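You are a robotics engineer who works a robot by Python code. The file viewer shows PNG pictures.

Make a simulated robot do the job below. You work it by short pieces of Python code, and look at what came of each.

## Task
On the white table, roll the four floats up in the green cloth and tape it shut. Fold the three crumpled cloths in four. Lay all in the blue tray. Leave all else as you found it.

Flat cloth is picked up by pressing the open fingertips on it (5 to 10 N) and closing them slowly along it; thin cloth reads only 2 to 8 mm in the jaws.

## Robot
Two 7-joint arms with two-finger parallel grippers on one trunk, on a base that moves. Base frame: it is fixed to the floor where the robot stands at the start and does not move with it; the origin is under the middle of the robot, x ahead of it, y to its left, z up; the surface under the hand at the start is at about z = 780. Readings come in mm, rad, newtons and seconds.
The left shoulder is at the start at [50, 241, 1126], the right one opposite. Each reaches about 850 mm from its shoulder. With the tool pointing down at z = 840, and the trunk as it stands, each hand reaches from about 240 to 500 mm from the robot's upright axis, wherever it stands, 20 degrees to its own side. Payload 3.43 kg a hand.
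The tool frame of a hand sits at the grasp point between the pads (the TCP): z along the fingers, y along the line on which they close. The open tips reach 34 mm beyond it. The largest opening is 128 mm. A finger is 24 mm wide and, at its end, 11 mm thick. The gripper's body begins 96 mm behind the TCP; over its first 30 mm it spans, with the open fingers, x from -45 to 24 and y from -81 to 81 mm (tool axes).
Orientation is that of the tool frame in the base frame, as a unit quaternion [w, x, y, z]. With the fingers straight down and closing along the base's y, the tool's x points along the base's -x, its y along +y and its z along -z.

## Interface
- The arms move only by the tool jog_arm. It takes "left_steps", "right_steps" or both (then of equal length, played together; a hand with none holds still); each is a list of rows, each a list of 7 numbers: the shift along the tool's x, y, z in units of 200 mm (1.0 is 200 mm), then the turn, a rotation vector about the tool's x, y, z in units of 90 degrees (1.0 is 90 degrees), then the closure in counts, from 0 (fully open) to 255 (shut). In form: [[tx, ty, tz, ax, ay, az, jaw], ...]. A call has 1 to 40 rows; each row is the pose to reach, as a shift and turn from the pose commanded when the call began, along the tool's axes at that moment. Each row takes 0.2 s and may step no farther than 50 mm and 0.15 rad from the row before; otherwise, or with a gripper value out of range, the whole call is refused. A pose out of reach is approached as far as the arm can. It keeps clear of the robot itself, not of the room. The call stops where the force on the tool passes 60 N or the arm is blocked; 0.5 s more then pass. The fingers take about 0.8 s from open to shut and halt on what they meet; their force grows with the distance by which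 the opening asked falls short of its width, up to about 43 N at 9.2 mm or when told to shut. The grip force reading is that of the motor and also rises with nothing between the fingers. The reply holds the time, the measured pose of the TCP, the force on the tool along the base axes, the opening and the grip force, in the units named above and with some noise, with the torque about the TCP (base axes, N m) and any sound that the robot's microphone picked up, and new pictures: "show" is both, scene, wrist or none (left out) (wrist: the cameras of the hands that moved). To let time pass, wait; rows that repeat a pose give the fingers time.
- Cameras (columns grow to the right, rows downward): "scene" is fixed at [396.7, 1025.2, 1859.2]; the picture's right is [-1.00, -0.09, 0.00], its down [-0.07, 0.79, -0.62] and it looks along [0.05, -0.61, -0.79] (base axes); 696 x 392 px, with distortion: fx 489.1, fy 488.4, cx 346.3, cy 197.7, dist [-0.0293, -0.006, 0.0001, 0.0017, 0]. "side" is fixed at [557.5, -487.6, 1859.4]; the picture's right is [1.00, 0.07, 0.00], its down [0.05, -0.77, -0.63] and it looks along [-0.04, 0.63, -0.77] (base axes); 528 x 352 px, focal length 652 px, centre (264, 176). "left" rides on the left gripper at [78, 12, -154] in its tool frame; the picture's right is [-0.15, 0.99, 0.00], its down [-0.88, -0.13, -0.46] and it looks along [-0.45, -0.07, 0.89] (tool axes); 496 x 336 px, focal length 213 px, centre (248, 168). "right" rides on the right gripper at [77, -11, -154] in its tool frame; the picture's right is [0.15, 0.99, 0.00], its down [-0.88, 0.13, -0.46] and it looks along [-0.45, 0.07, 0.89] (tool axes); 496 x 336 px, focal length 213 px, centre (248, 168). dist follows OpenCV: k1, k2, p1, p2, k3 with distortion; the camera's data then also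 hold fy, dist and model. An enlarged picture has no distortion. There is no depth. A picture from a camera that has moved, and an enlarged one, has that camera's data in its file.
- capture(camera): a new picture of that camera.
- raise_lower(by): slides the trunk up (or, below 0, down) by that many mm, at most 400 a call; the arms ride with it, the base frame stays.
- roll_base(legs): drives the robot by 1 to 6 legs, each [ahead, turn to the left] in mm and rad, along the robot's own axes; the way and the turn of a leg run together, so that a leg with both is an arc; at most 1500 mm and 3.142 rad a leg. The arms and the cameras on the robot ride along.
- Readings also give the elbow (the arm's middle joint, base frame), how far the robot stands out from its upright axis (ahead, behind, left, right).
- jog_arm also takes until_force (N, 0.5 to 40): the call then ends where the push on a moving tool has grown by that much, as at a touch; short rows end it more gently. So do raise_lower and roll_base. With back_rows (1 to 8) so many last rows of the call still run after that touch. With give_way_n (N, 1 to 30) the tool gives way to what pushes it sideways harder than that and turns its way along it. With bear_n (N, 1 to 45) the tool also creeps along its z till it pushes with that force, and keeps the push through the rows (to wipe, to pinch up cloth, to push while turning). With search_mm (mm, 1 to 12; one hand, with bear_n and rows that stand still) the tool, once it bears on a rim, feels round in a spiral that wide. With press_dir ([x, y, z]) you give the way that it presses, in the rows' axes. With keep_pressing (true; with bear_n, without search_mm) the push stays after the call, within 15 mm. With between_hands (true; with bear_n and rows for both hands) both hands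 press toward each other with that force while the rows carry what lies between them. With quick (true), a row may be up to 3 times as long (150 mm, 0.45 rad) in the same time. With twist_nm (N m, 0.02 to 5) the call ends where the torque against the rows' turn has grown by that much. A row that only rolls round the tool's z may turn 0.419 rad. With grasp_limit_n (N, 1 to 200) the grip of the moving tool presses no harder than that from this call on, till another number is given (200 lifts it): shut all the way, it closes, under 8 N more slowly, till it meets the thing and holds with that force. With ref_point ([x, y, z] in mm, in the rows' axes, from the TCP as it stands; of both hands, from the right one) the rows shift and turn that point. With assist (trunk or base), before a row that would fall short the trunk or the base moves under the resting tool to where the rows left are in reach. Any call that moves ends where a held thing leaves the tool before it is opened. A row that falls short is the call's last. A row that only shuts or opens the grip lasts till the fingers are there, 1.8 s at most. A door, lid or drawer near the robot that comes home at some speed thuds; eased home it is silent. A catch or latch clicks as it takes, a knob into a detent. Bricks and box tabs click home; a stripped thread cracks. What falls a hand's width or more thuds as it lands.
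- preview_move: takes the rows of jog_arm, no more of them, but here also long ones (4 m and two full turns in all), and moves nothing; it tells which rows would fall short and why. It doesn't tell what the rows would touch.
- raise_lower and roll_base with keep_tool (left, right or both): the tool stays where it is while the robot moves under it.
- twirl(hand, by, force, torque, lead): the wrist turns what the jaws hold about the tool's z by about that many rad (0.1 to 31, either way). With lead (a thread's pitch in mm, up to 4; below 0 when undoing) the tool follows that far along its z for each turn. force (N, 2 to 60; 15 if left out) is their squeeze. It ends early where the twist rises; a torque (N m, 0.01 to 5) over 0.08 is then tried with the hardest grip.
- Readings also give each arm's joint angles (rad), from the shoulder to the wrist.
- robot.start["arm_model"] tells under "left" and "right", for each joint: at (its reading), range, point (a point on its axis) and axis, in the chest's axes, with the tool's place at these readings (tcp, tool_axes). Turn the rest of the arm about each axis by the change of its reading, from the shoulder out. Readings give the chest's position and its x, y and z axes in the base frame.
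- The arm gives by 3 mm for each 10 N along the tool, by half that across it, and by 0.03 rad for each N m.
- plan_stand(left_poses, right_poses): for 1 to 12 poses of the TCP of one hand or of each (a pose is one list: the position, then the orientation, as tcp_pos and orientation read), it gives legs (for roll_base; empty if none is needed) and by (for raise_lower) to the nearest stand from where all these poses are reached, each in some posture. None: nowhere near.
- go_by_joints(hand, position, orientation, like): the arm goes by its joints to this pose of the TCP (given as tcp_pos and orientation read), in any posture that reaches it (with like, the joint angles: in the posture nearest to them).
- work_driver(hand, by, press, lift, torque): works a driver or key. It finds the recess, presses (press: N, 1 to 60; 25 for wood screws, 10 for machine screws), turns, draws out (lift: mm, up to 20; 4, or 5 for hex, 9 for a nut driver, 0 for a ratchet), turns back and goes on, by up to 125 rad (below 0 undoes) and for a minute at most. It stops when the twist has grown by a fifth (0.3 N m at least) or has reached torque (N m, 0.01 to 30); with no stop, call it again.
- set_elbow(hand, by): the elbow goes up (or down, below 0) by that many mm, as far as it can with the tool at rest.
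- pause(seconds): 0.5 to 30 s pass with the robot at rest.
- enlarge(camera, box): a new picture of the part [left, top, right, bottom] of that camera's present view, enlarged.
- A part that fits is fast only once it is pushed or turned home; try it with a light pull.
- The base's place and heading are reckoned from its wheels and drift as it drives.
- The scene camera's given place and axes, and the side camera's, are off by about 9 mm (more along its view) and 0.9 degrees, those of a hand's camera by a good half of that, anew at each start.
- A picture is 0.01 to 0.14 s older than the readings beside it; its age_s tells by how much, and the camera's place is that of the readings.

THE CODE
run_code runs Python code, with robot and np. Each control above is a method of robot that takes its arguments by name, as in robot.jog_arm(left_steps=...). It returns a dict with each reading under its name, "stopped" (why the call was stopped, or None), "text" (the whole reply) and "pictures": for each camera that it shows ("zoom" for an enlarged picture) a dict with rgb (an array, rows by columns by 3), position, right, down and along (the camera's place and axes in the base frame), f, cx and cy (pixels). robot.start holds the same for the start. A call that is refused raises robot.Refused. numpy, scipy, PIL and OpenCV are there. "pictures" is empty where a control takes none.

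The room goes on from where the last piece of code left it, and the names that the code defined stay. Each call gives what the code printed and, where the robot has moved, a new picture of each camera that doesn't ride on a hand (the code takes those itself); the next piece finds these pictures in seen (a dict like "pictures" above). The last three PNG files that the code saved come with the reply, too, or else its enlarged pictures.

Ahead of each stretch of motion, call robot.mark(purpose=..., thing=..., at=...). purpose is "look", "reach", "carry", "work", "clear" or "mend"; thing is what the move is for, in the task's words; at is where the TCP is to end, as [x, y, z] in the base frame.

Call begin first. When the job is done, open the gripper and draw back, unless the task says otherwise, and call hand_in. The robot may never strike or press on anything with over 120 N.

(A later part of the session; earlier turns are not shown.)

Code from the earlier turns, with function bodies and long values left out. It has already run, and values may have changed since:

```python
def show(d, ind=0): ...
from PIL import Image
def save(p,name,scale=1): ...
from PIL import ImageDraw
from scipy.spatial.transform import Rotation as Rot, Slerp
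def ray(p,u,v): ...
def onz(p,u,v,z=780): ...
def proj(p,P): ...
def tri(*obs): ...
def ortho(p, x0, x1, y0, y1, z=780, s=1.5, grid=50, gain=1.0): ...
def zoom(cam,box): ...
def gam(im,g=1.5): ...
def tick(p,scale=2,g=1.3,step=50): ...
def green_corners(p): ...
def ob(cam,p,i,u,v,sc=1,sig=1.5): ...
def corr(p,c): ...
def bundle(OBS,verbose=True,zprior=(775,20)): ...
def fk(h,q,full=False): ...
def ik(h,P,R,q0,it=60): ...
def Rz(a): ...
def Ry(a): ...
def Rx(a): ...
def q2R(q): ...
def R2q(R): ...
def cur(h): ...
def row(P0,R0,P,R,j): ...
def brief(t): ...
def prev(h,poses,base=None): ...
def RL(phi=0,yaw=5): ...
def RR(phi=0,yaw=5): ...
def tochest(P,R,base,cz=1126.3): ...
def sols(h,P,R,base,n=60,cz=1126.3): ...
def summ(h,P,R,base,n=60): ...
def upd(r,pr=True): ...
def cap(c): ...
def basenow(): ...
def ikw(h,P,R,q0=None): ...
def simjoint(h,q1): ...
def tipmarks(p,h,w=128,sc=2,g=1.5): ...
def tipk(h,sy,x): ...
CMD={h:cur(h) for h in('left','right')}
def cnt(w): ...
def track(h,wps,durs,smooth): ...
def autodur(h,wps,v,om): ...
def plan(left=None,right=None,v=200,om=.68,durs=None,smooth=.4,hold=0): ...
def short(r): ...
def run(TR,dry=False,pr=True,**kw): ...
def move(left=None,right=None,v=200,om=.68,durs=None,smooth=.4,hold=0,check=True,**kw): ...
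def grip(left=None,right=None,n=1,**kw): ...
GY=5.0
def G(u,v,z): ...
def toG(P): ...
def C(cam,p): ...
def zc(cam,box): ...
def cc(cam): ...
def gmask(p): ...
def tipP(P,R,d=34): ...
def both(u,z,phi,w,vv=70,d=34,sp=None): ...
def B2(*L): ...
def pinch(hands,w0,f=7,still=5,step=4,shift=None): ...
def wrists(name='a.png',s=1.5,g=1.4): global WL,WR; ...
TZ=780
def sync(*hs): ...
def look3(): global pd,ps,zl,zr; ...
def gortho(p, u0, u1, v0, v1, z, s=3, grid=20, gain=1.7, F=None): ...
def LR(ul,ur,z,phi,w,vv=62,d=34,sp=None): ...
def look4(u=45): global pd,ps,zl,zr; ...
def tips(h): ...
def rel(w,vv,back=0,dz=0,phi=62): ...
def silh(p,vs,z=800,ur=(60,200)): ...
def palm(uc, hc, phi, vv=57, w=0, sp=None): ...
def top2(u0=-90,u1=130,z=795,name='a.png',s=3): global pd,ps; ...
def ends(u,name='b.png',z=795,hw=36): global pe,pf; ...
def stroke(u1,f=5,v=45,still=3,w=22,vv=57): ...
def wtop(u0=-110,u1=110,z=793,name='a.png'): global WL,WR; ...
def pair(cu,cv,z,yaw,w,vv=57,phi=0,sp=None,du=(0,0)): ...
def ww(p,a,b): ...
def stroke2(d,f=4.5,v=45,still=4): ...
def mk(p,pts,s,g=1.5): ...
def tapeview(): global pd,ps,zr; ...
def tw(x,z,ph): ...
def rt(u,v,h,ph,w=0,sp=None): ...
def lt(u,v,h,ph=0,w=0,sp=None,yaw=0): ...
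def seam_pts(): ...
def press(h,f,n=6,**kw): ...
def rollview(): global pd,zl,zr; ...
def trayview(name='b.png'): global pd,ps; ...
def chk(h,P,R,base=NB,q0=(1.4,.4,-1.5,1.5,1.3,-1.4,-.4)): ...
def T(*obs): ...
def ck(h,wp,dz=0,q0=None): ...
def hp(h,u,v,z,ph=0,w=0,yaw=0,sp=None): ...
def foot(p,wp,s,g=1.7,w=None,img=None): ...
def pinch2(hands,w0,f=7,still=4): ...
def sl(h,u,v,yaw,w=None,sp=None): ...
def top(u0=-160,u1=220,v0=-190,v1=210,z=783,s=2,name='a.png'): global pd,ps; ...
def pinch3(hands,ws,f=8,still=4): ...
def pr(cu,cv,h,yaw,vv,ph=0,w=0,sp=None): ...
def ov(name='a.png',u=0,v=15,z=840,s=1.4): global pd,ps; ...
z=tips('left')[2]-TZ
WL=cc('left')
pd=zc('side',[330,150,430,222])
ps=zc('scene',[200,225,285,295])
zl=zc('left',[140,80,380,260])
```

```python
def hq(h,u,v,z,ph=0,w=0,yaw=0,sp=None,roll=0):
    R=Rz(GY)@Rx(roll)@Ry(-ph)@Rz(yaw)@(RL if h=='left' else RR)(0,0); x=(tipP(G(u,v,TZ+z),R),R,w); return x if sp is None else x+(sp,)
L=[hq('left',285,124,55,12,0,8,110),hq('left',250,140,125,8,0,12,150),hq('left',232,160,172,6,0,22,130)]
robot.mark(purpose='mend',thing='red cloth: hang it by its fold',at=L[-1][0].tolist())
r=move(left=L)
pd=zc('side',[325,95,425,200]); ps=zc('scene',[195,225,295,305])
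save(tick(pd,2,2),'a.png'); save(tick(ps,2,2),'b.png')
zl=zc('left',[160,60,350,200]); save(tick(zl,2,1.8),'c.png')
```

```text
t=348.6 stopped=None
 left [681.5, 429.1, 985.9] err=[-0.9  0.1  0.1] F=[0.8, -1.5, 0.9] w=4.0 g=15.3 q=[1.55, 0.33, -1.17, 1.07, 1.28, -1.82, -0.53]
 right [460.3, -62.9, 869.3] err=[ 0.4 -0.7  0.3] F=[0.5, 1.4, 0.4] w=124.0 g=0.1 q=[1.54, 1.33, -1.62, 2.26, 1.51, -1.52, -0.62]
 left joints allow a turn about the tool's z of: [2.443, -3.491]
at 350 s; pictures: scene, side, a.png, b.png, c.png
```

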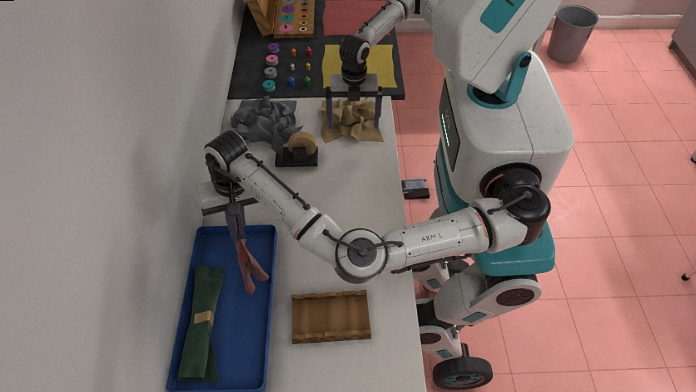

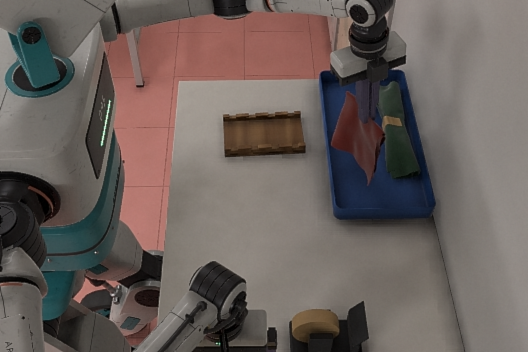

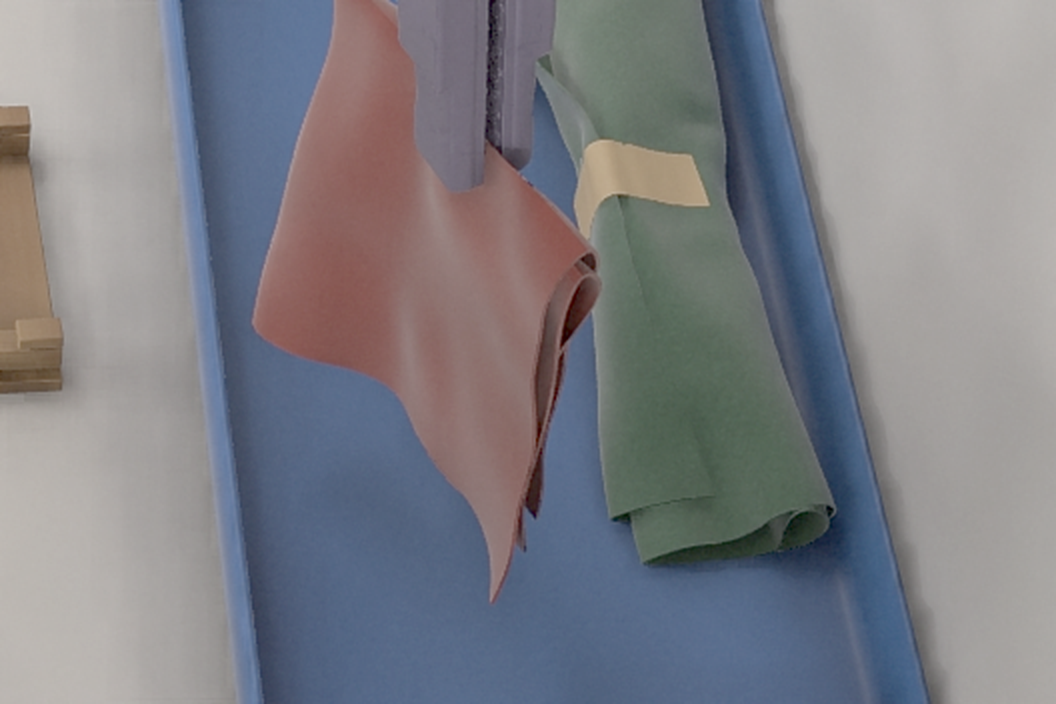

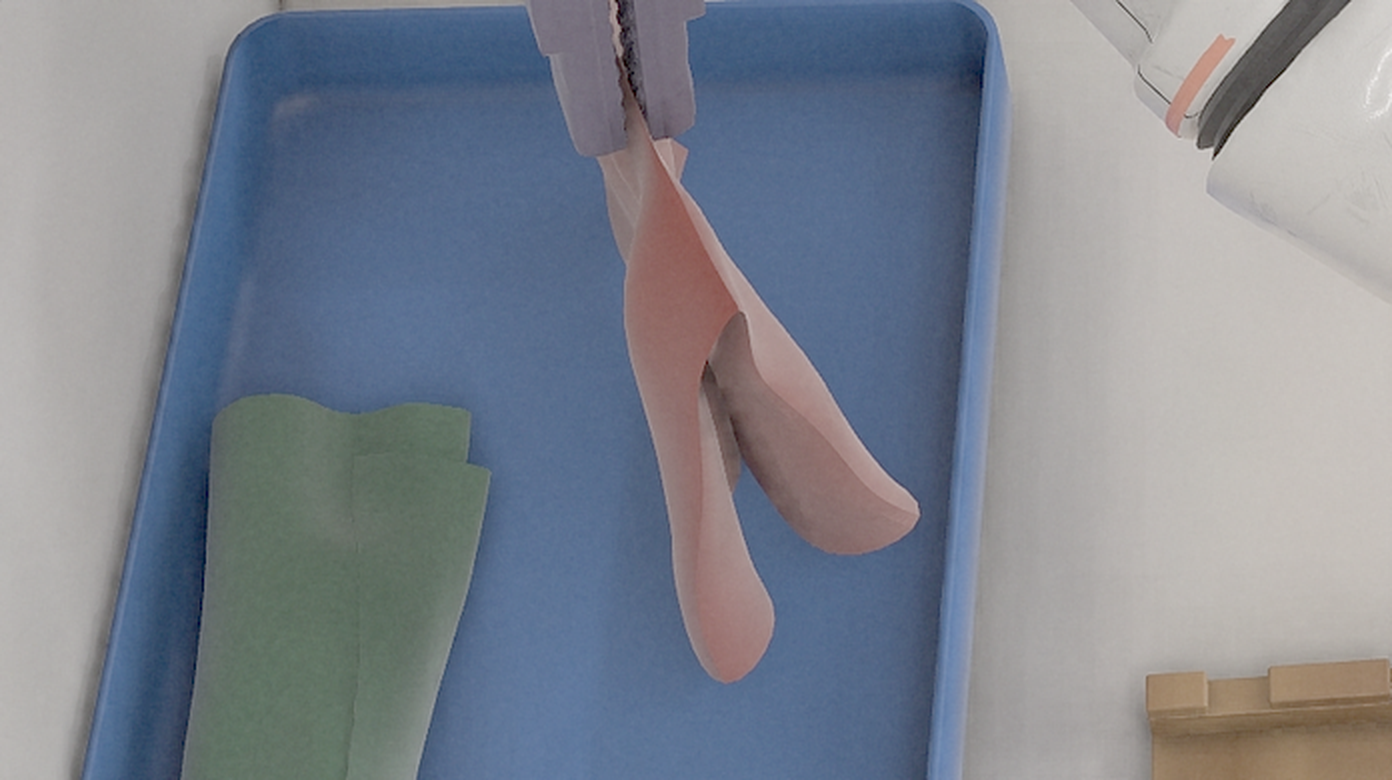

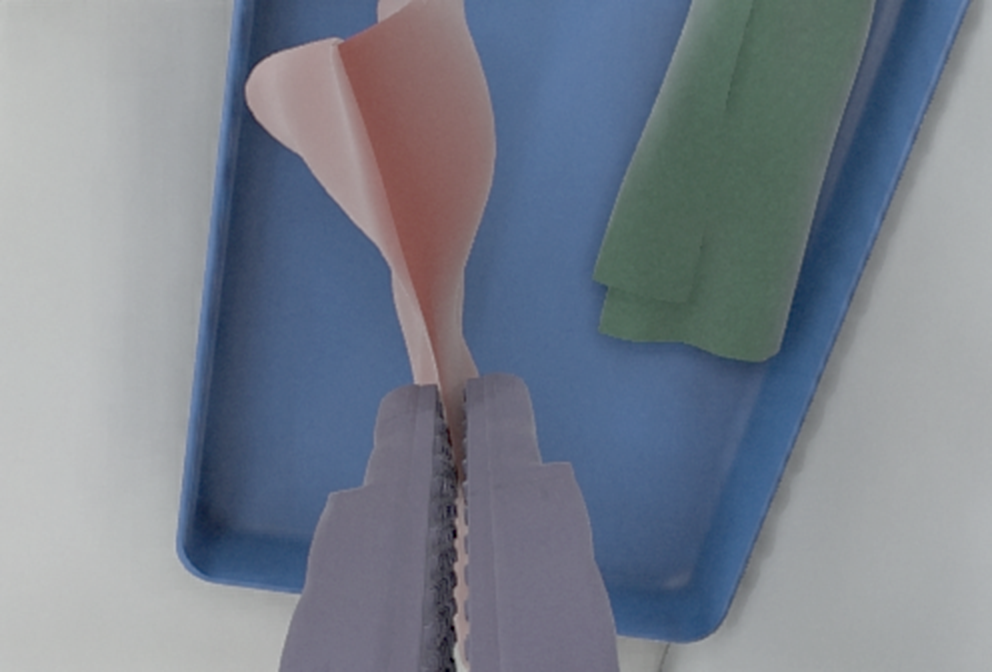

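```python
print('hand',tips('left')-[0,0,TZ])
print('top tube tip',T((pd,255,325),(ps,918,515),(zl,247,92)))
WL=cc('left'); z2=zc('left',[180,20,300,110]); save(tick(z2,2,1.8),'c.png')
print('apex fold side',T((ps,742,313),(zl,336,40)))
print('open corner',T((pd,492,602),(ps,686,148)))
```

```text
hand [231.22 160.25 172.09]
top tube tip (array([177. , 200.6,  53.3]), [3.0, 1.6, 1.9])
apex fold side (array([195.4, 224.4, 184.5]), [0.2, 0.2])
open corner (array([245.2,  91. ,  47.6]), [1.1, 1.1])
at 351 s; pictures: c.png
```

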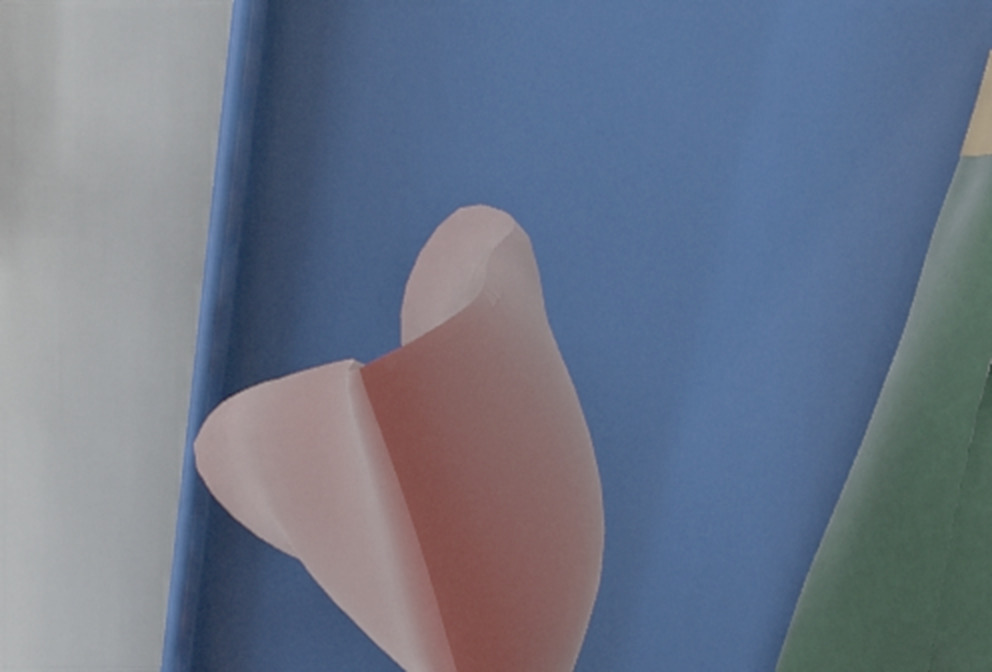

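```python
print('lower tube tip',T((ps,728,683),(z2,478,205)))
print('lower tube side',T((ps,773,615),(z2,402,320)))
print('top tube',T((ps,918,515),(z2,195,447)))
# far-half open corners: intersect side rays with the plane v=95
for nm,px in (('outer near',(492,602)),('inner1',(524,551)),('inner2',(519,541)),('outer far',(535,518)),('apex outer',(590,250)),('apex inner',(590,272))):
    o,d=ray(pd,px[0]/2,px[1]/2); og=toG(o); dg=Rz(-GY)@d
    print(nm,[ (og+dg*(vv-og[1])/dg[1]-[0,0,TZ]).round(0).tolist() for vv in (91,100)])
```

```text
lower tube tip (array([213.8, 245.6,  53.6]), [3.0, 3.0])
lower tube side (array([205.2, 226.4,  51.8]), [3.3, 3.3])
top tube (array([173.5, 199.4,  52.1]), [2.9, 2.9])
outer near [[244.0, 91.0, 47.0], [246.0, 100.0, 36.0]]
inner1 [[251.0, 91.0, 72.0], [253.0, 100.0, 61.0]]
inner2 [[249.0, 91.0, 76.0], [251.0, 100.0, 65.0]]
outer far [[252.0, 91.0, 87.0], [255.0, 100.0, 76.0]]
apex outer [[252.0, 91.0, 202.0], [255.0, 100.0, 193.0]]
apex inner [[254.0, 91.0, 193.0], [256.0, 100.0, 184.0]]
at 351 s; pictures: none, as the robot has not moved
```

```python
L=[hq('left',200,198,176,4,0,80),hq('left',155,235,176,2,0,140),hq('left',122,245,168,0,0,176),hq('left',122,245,150,0,0,180,90),hq('left',160,245,136,0,0,180,130),hq('left',205,245,112,0,0,180,140),hq('left',252,245,80,2,0,180,130),hq('left',298,245,42,7,0,180,110),hq('left',287,245,15,5,0,180,70)]
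print(ck('left',L[-2]),ck('left',L[-1]))
robot.mark(purpose='mend',thing='red cloth folded in four: lay it in the blue tray again',at=L[-1][0].tolist())
r=move(left=L,om=.7)
trayview(); zl=zc('left',[110,60,390,260]); save(tick(zl,2,1.8),'a.png')
```

```text
l e=0.000 m=0.55 q=[1.47, 0.29, -1.44, 0.59, 1.4, -1.43, 1.86] l e=0.000 m=0.55 q=[1.43, 0.29, -1.44, 0.58, 1.4, -1.42, 1.85]
t=358.0 stopped=None
 left [731.4, 517.9, 833.4] err=[ 1.1 -0.6  4.5] F=[0.2, 1.2, 9.7] w=3.8 g=14.7 q=[1.43, 0.28, -1.4, 0.59, 1.36, -1.44, 1.85]
 right [459.8, -63.3, 869.2] err=[-0.1 -1.1  0.2] F=[1.4, -0.1, 0.3] w=124.0 g=0.1 q=[1.61, 1.33, -1.67, 2.26, 1.53, -1.52, -0.62]
 left joints allow a turn about the tool's z of: [4.712, -1.047]
at 358 s; pictures: scene, side, b.png, a.png
```

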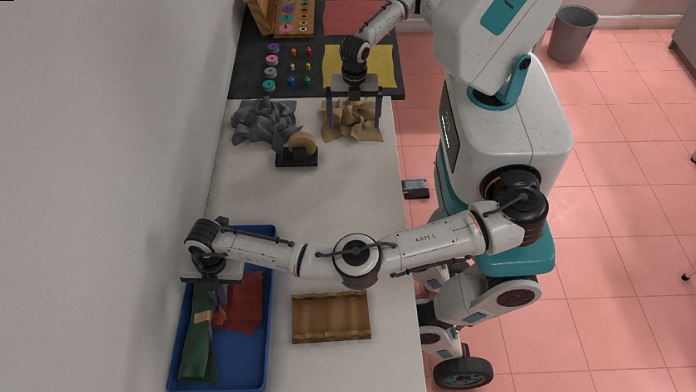

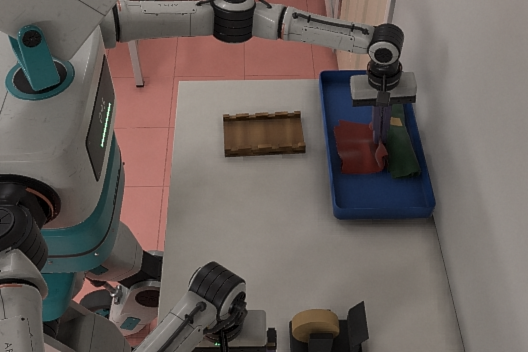

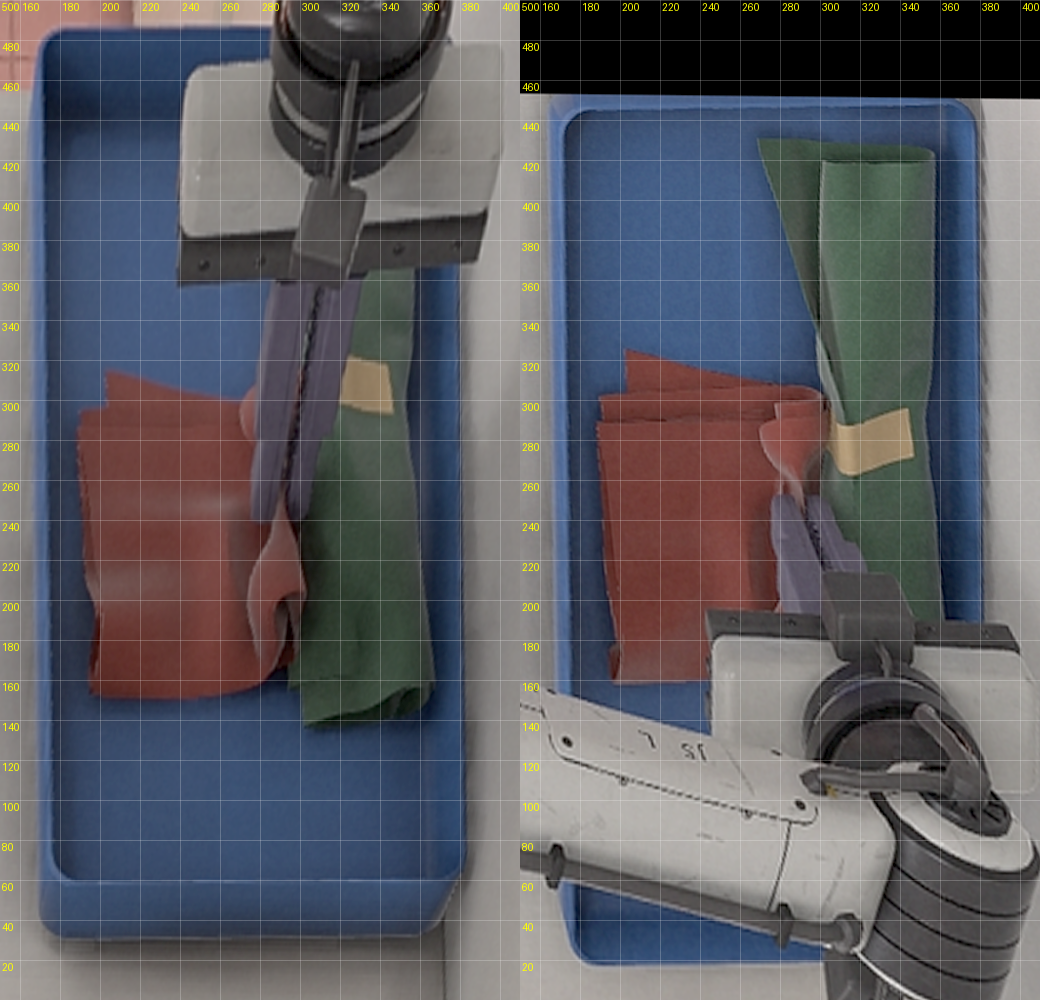

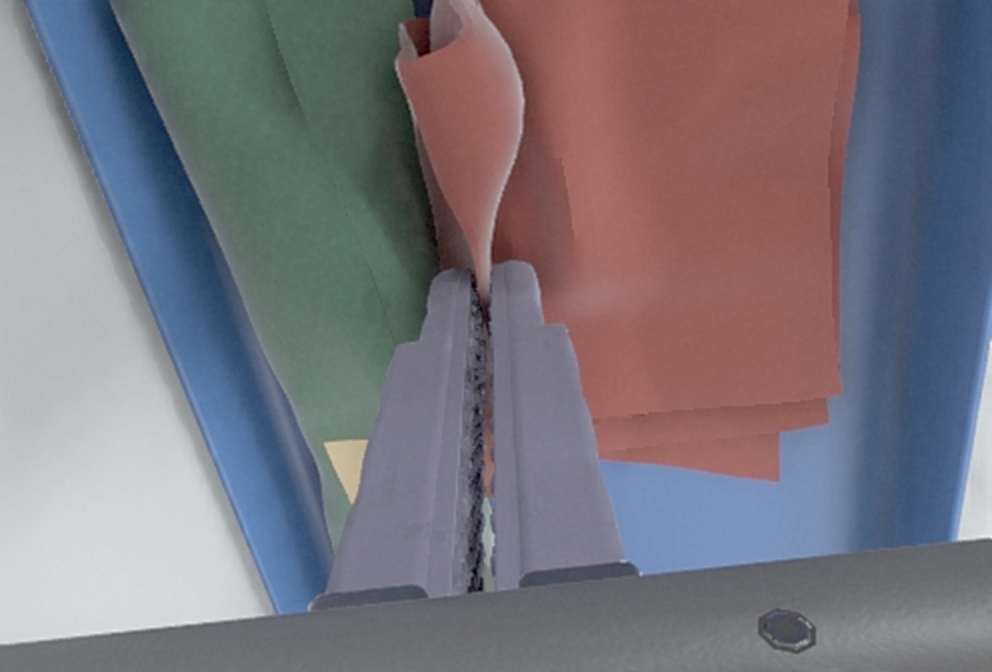

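```python
ps=zc('scene',[205,290,280,345]); save(tick(ps,2,2.1),'a.png')
pd=zc('side',[328,112,400,182]); save(tick(pd,2,2.1),'b.png')
z2=zc('left',[280,40,380,130]); z3=zc('left',[260,140,370,220]); save(np.concatenate([tick(z2,1.5,1.9),tick(z3,1.5,1.9)],1),'c.png')
```

```text
at 358 s; pictures: a.png, b.png, c.png
```

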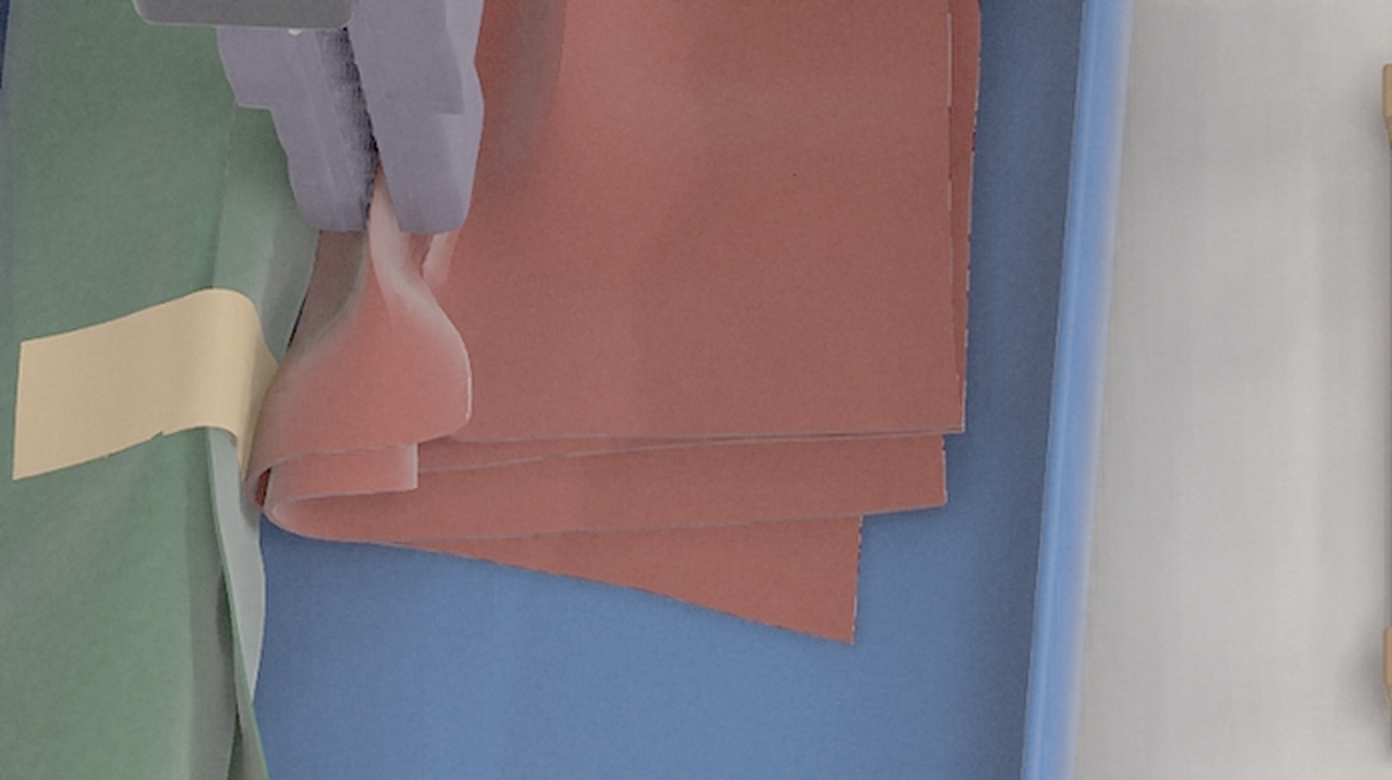

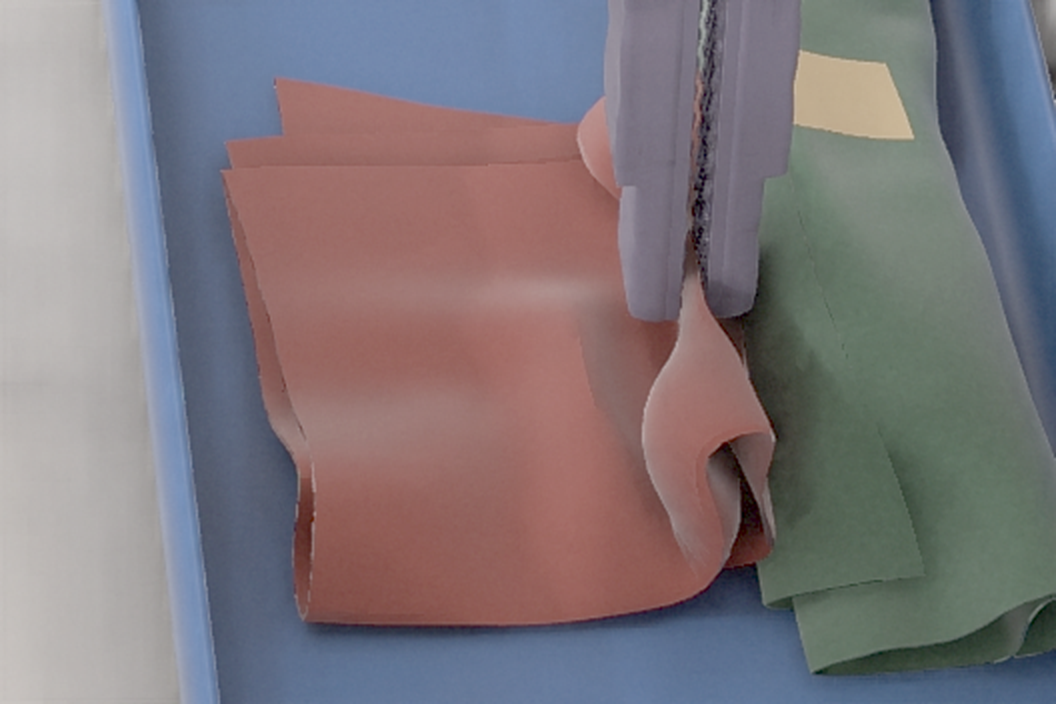

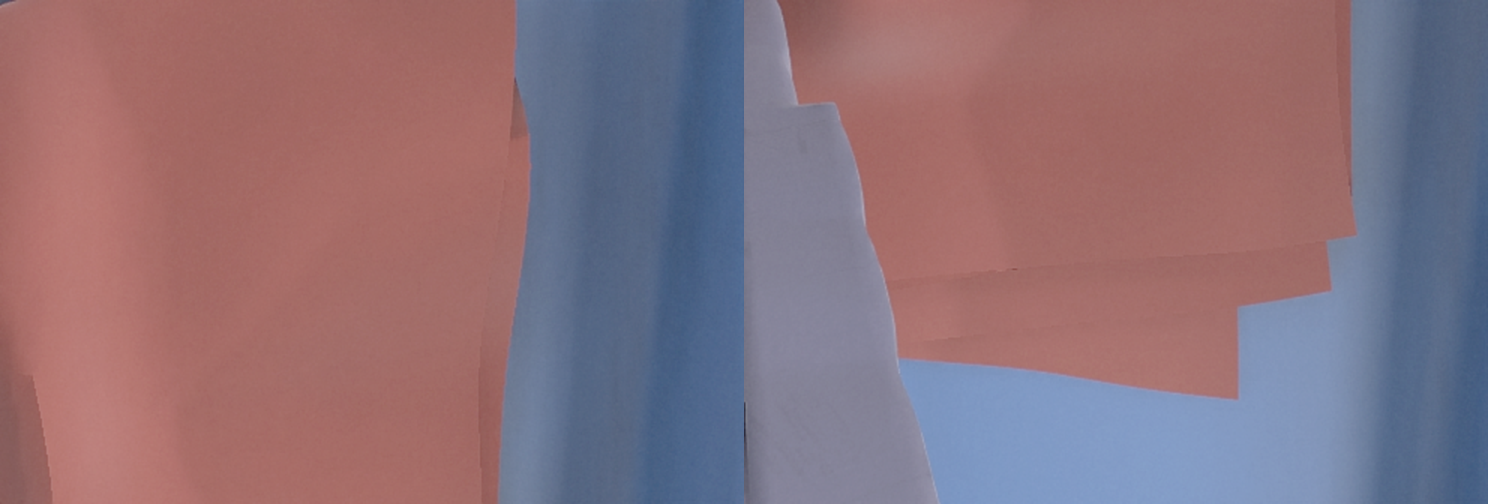

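```python
robot.mark(purpose='clear',thing='red cloth folded in four',at=hq('left',300,245,60,7,24,180)[0].tolist())
r=move(left=[hq('left',286,245,30,5,0,180,60)],smooth=.2,pr=False)
r=move(left=[hq('left',287,245,33,5,20,180,30)],smooth=.2,hold=1,pr=False)
L=[hq('left',308,245,39,8,22,180,60),hq('left',300,246,70,7,40,170,120),hq('left',240,250,70,2,110,120),hq('left',210,252,50,0,127,90)]
robot.mark(purpose='mend',thing='red cloth: square its layers',at=L[-1][0].tolist())
r=move(left=L,om=.72)
trayview(); WL=cc('left'); save(gortho(WL,160,340,130,350,786,4),'a.png'); save(tick(WL,2,1.7),'c.png')
```

```text
t=363.1 stopped=None
 left [656.3, 519.2, 863.4] err=[ 0.3  0.1 -0.6] F=[1.5, 0.1, 1.5] w=127.0 g=0.1 q=[1.46, 0.56, -1.43, 1.1, 1.45, -1.6, 0.52]
 right [460.4, -62.9, 869.3] err=[ 0.5 -0.7  0.3] F=[1.2, 0.7, 0.5] w=124.0 g=0.1 q=[1.61, 1.33, -1.67, 2.26, 1.53, -1.52, -0.62]
 left joints allow a turn about the tool's z of: [3.491, -2.443]
at 363 s; pictures: scene, side, b.png, a.png, c.png
```

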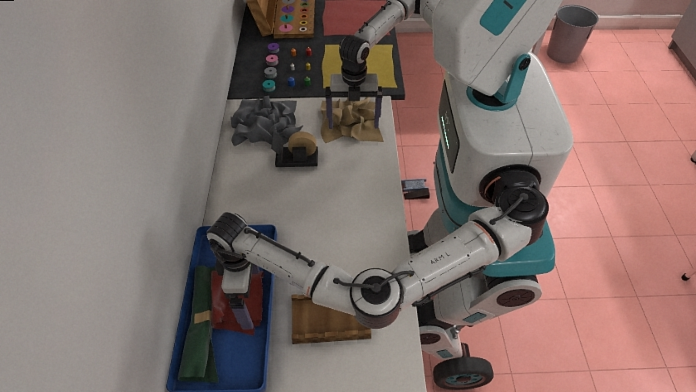

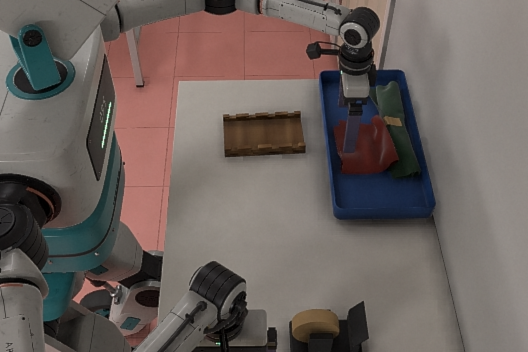

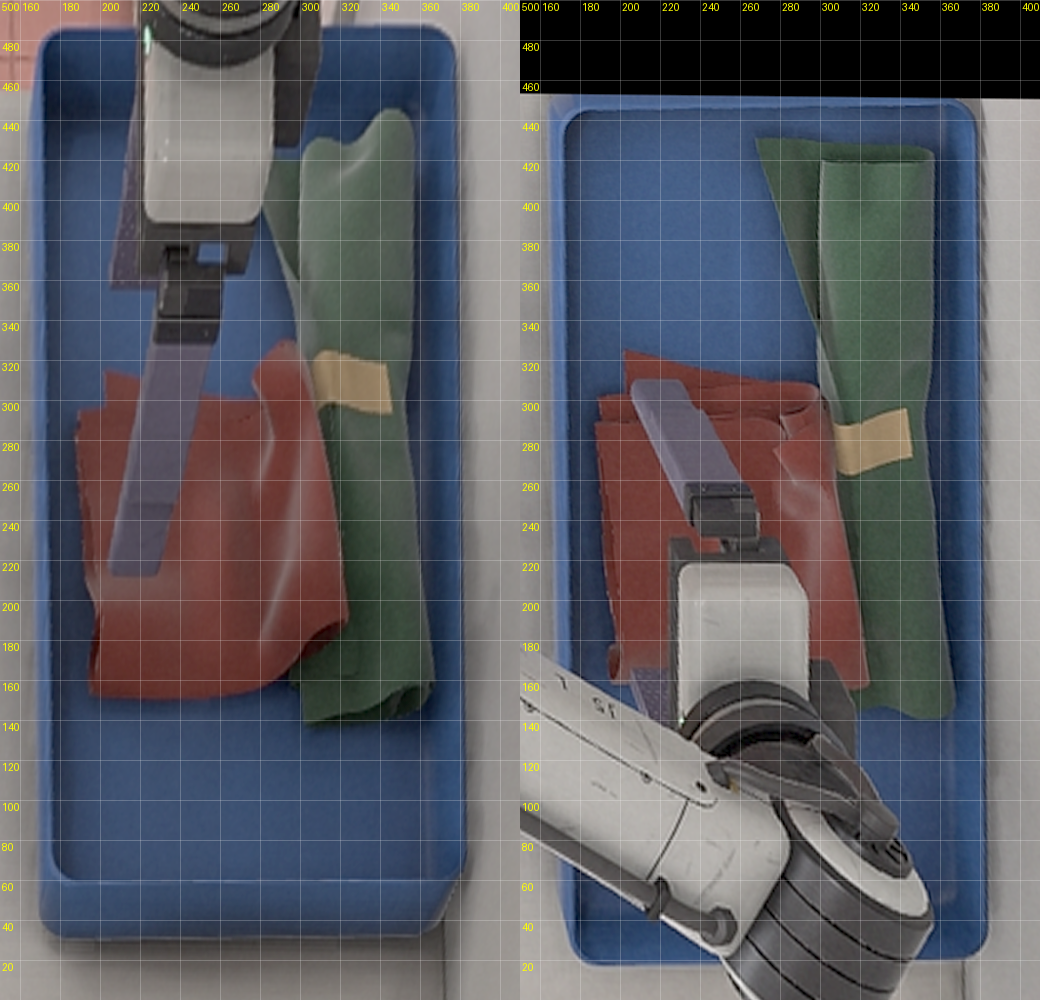

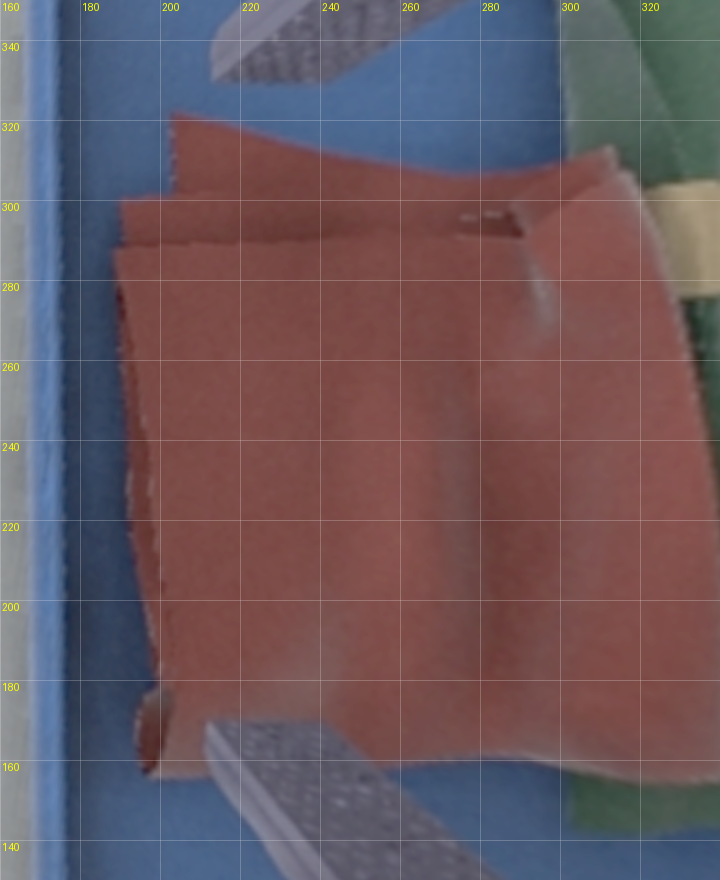

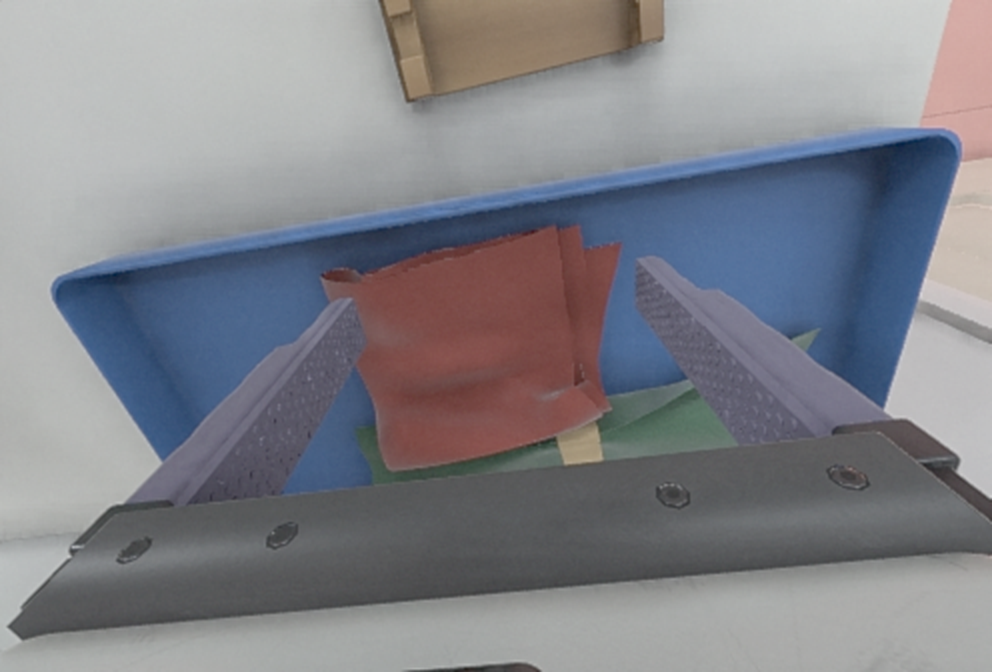

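```python
robot.mark(purpose='mend',thing='red cloth: square its layers',at=hq('left',209,249,6,0,100,94)[0].tolist())
r=move(left=[hq('left',213,248.5,22,0,127,90,90),hq('left',213,248.5,8,0,127,90,50)],smooth=.3,pr=False)
r=press('left',5,n=5)
z=tips('left')[2]-TZ; print(z)
r=move(left=[hq('left',209,248.5,z,0,100,94)],durs=[1.4],smooth=.2,bear_n=5)
WL=cc('left'); save(gortho(WL,160,340,130,350,786,4),'a.png'); z2=zc('left',[150,80,340,210]); save(tick(z2,2,1.8),'c.png'); trayview()
```

```text
t=365.5 stopped=None
 left [659.5, 515.6, 822.3] err=[0. 0. 0.] F=[1.2, 2.0, 4.7] w=127.0 g=0.0 q=[1.39, 0.53, -1.43, 1.06, 1.41, -1.53, 0.51]
 right [460.1, -63.0, 869.3] err=[ 0.2 -0.8  0.3] F=[1.2, 0.7, 0.7] w=124.0 g=0.2 q=[1.61, 1.33, -1.67, 2.26, 1.53, -1.52, -0.62]
 left_mean force: [1.45, 1.88, 4.31]
 right_mean force: [1.19, 0.65, 0.63]
 left joints allow a turn about the tool's z of: [3.491, -2.443]
8.300136031695615
t=367.5 stopped=None
 left [655.4, 514.5, 822.2] err=[0. 0. 0.] F=[1.3, -0.7, 4.1] w=99.5 g=0.5 q=[1.38, 0.55, -1.43, 1.1, 1.41, -1.53, 0.6]
 right [460.1, -63.1, 869.3] err=[ 0.2 -0.9  0.3] F=[1.2, 0.7, 0.6] w=124.0 g=0.1 q=[1.61, 1.33, -1.67, 2.26, 1.53, -1.52, -0.62]
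 left joints allow a turn about the tool's z of: [3.491, -2.443]
at 367 s; pictures: scene, side, a.png, c.png, b.png
```

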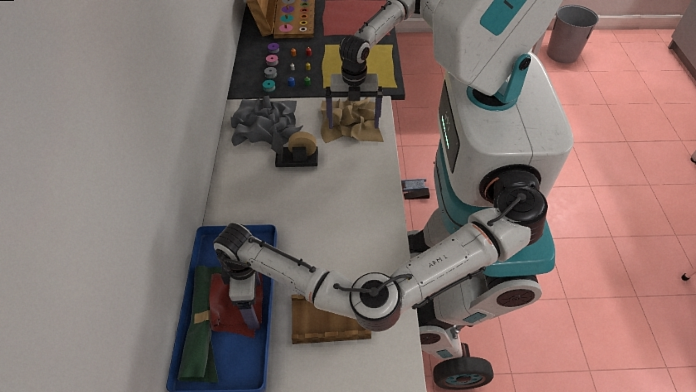

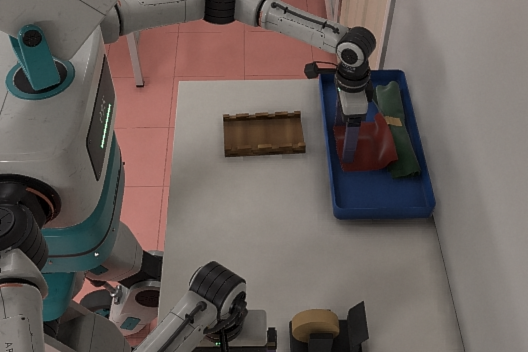

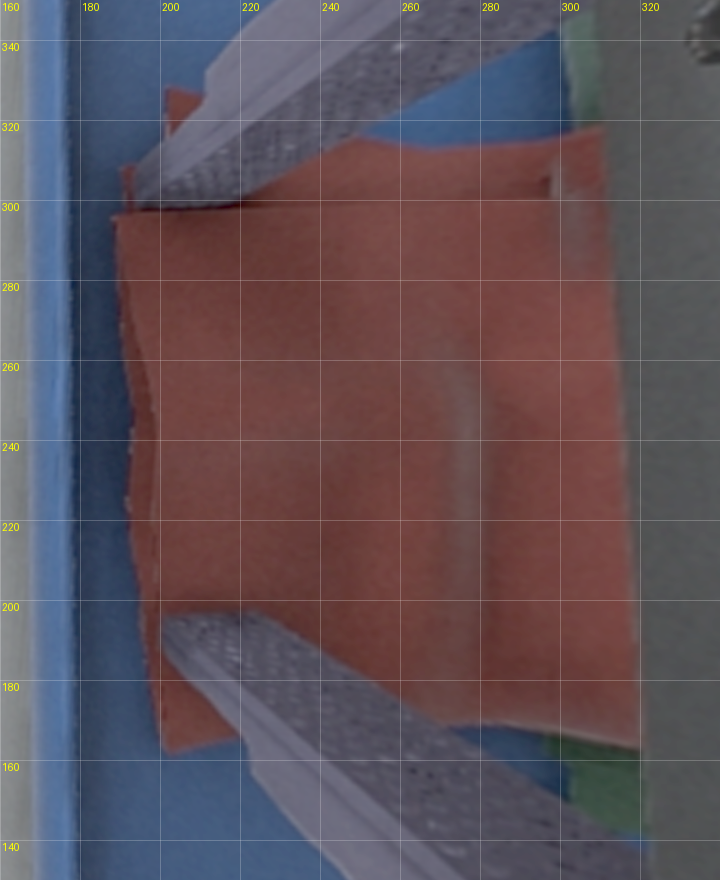

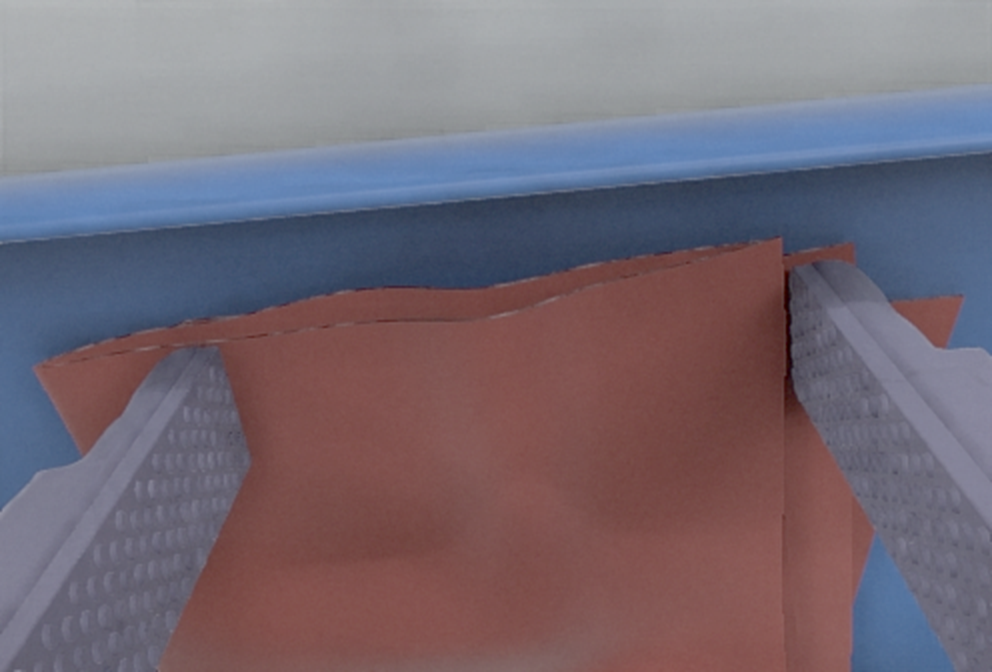

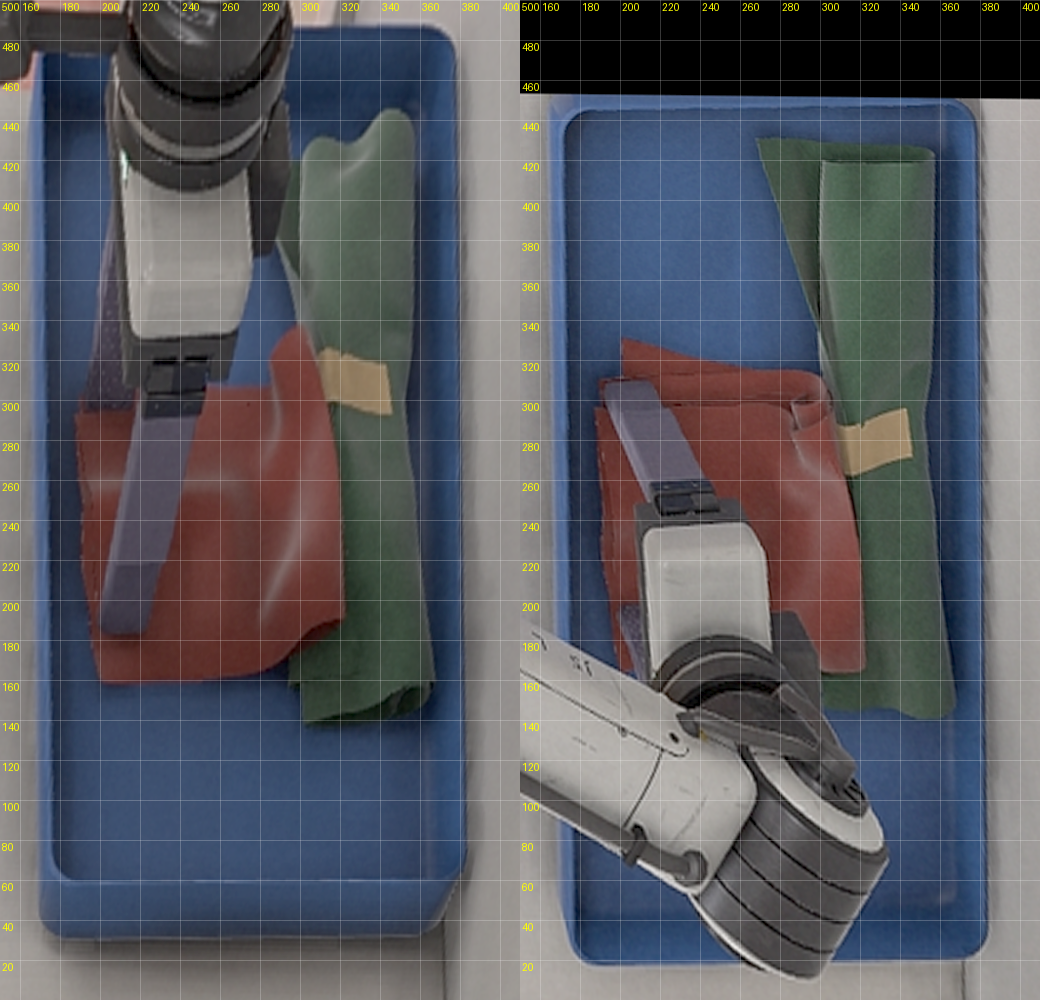

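```python
def two(h,A,Pp,al=0):
    # A, Pp: (u,v,h) contact points of the two fingertips; al: lean about the closing axis
    A=np.array(A,float); Pp=np.array(Pp,float); d=Pp-A; n=np.linalg.norm(d); th=np.degrees(np.arctan2(d[1],d[0])); rho=np.degrees(np.arcsin(-d[2]/n))
    R=(RL if h=='left' else RR)(-rho,GY+th); ax=Rz(GY)@d/n
    R=Rot.from_rotvec(-np.radians(al)*ax).as_matrix()@R
    x=0 if al==0 else (10 if R[2,0]<0 else -10)
    M=(A+Pp)/2; return (G(M[0],M[1],TZ+M[2])-R@np.array([x,0,34]),R,n-11)
def up(wp,dz,sp=None):
    x=(wp[0]+[0,0,dz],wp[1],wp[2]); return x if sp is None else x+(sp,)
a=two('left',(192,281,7.4),(206,326,4.2),15); b=two('left',(192,281,7.4),(200,307,4.6),15)
print(a[2],b[2],ck('left',a))
robot.mark(purpose='mend',thing='red cloth: push its bottom corner in',at=b[0].tolist())
r=move(left=[(CMD['left'][0]+[0,0,20],CMD['left'][1],100,80),up(a,22,100),up(a,12,50)],smooth=.3); sync('left')
z2=zc('left',[170,70,340,190])
im=Image.fromarray(tick(z2,2,1.8)); d=ImageDraw.Draw(im)
for X in ((192,281,7.4),(206,326,4.2)):
    u,v=proj(z2,G(X[0],X[1],TZ+X[2]))*2; d.ellipse([u-4,v-4,u+4,v+4],outline='cyan')
save(foot(z2,a,2,img=np.array(im)),'a.png')
```

```text
36.23600321788455 16.34666341621954 l e=0.000 m=0.80 q=[1.35, 0.88, -1.47, 1.4, 1.46, -1.21, 0.21]
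t=369.3 stopped=None
 left [641.5, 572.8, 831.9] err=[-0.4  1.2 -1.2] F=[0.0, 1.7, 1.5] w=37.8 g=0.0 q=[1.3, 0.88, -1.34, 1.41, 1.4, -1.29, 0.22]
 right [460.3, -63.0, 869.2] err=[ 0.4 -0.8  0.2] F=[1.4, 0.4, 0.1] w=124.0 g=0.1 q=[1.61, 1.33, -1.67, 2.26, 1.53, -1.52, -0.62]
 left joints allow a turn about the tool's z of: [3.142, -2.793]
at 369 s; pictures: scene, side, a.png
```

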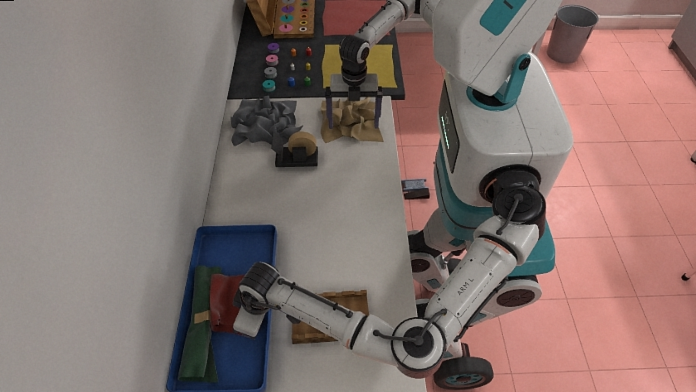

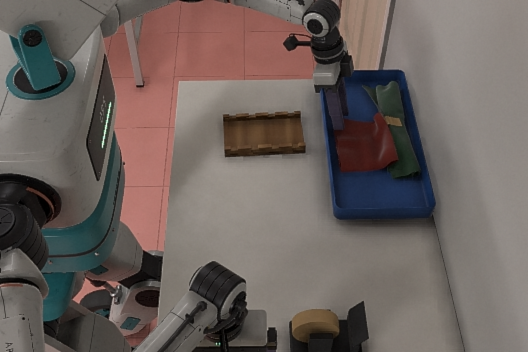

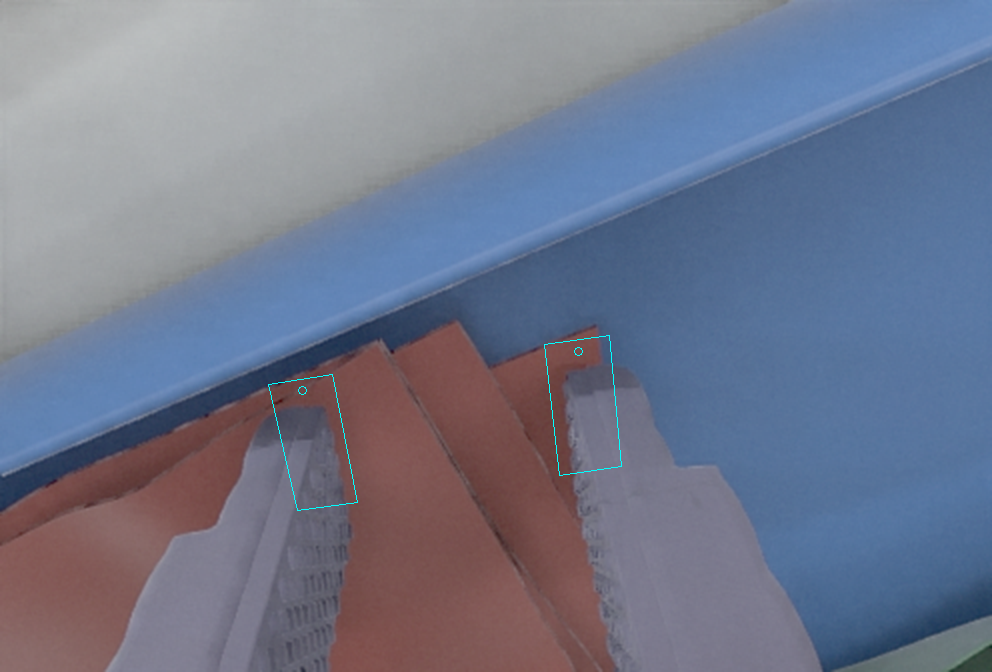

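```python
a=two('left',(194,281,7.6),(206,327.5,4.4),15); b=two('left',(194,281,7.6),(200,308,4.8),15)
r=move(left=[up(a,1.5,40)],smooth=.2,pr=False)
r=press('left',5,n=4,pr=False); dz=cur('left')[0][2]-a[0][2]; print(dz)
r=move(left=[up(b,dz)],durs=[1.4],smooth=.2,bear_n=5)
z2=zc('left',[150,70,350,210]); save(tick(z2,2,1.8),'a.png'); WL=cc('left'); save(gortho(WL,160,340,130,350,786,4),'b.png')
```

```text
1.448726274880869
t=374.2 stopped=None
 left [641.3, 565.3, 822.3] err=[0. 0. 0.] F=[-0.4, 2.1, 4.7] w=15.2 g=0.7 q=[1.26, 0.87, -1.33, 1.42, 1.39, -1.26, 0.31]
 right [460.1, -63.0, 869.3] err=[ 0.2 -0.8  0.3] F=[1.3, 0.5, 0.2] w=124.0 g=0.1 q=[1.61, 1.33, -1.67, 2.26, 1.53, -1.52, -0.62]
 left joints allow a turn about the tool's z of: [3.316, -2.618]
at 374 s; pictures: scene, side, a.png, b.png
```

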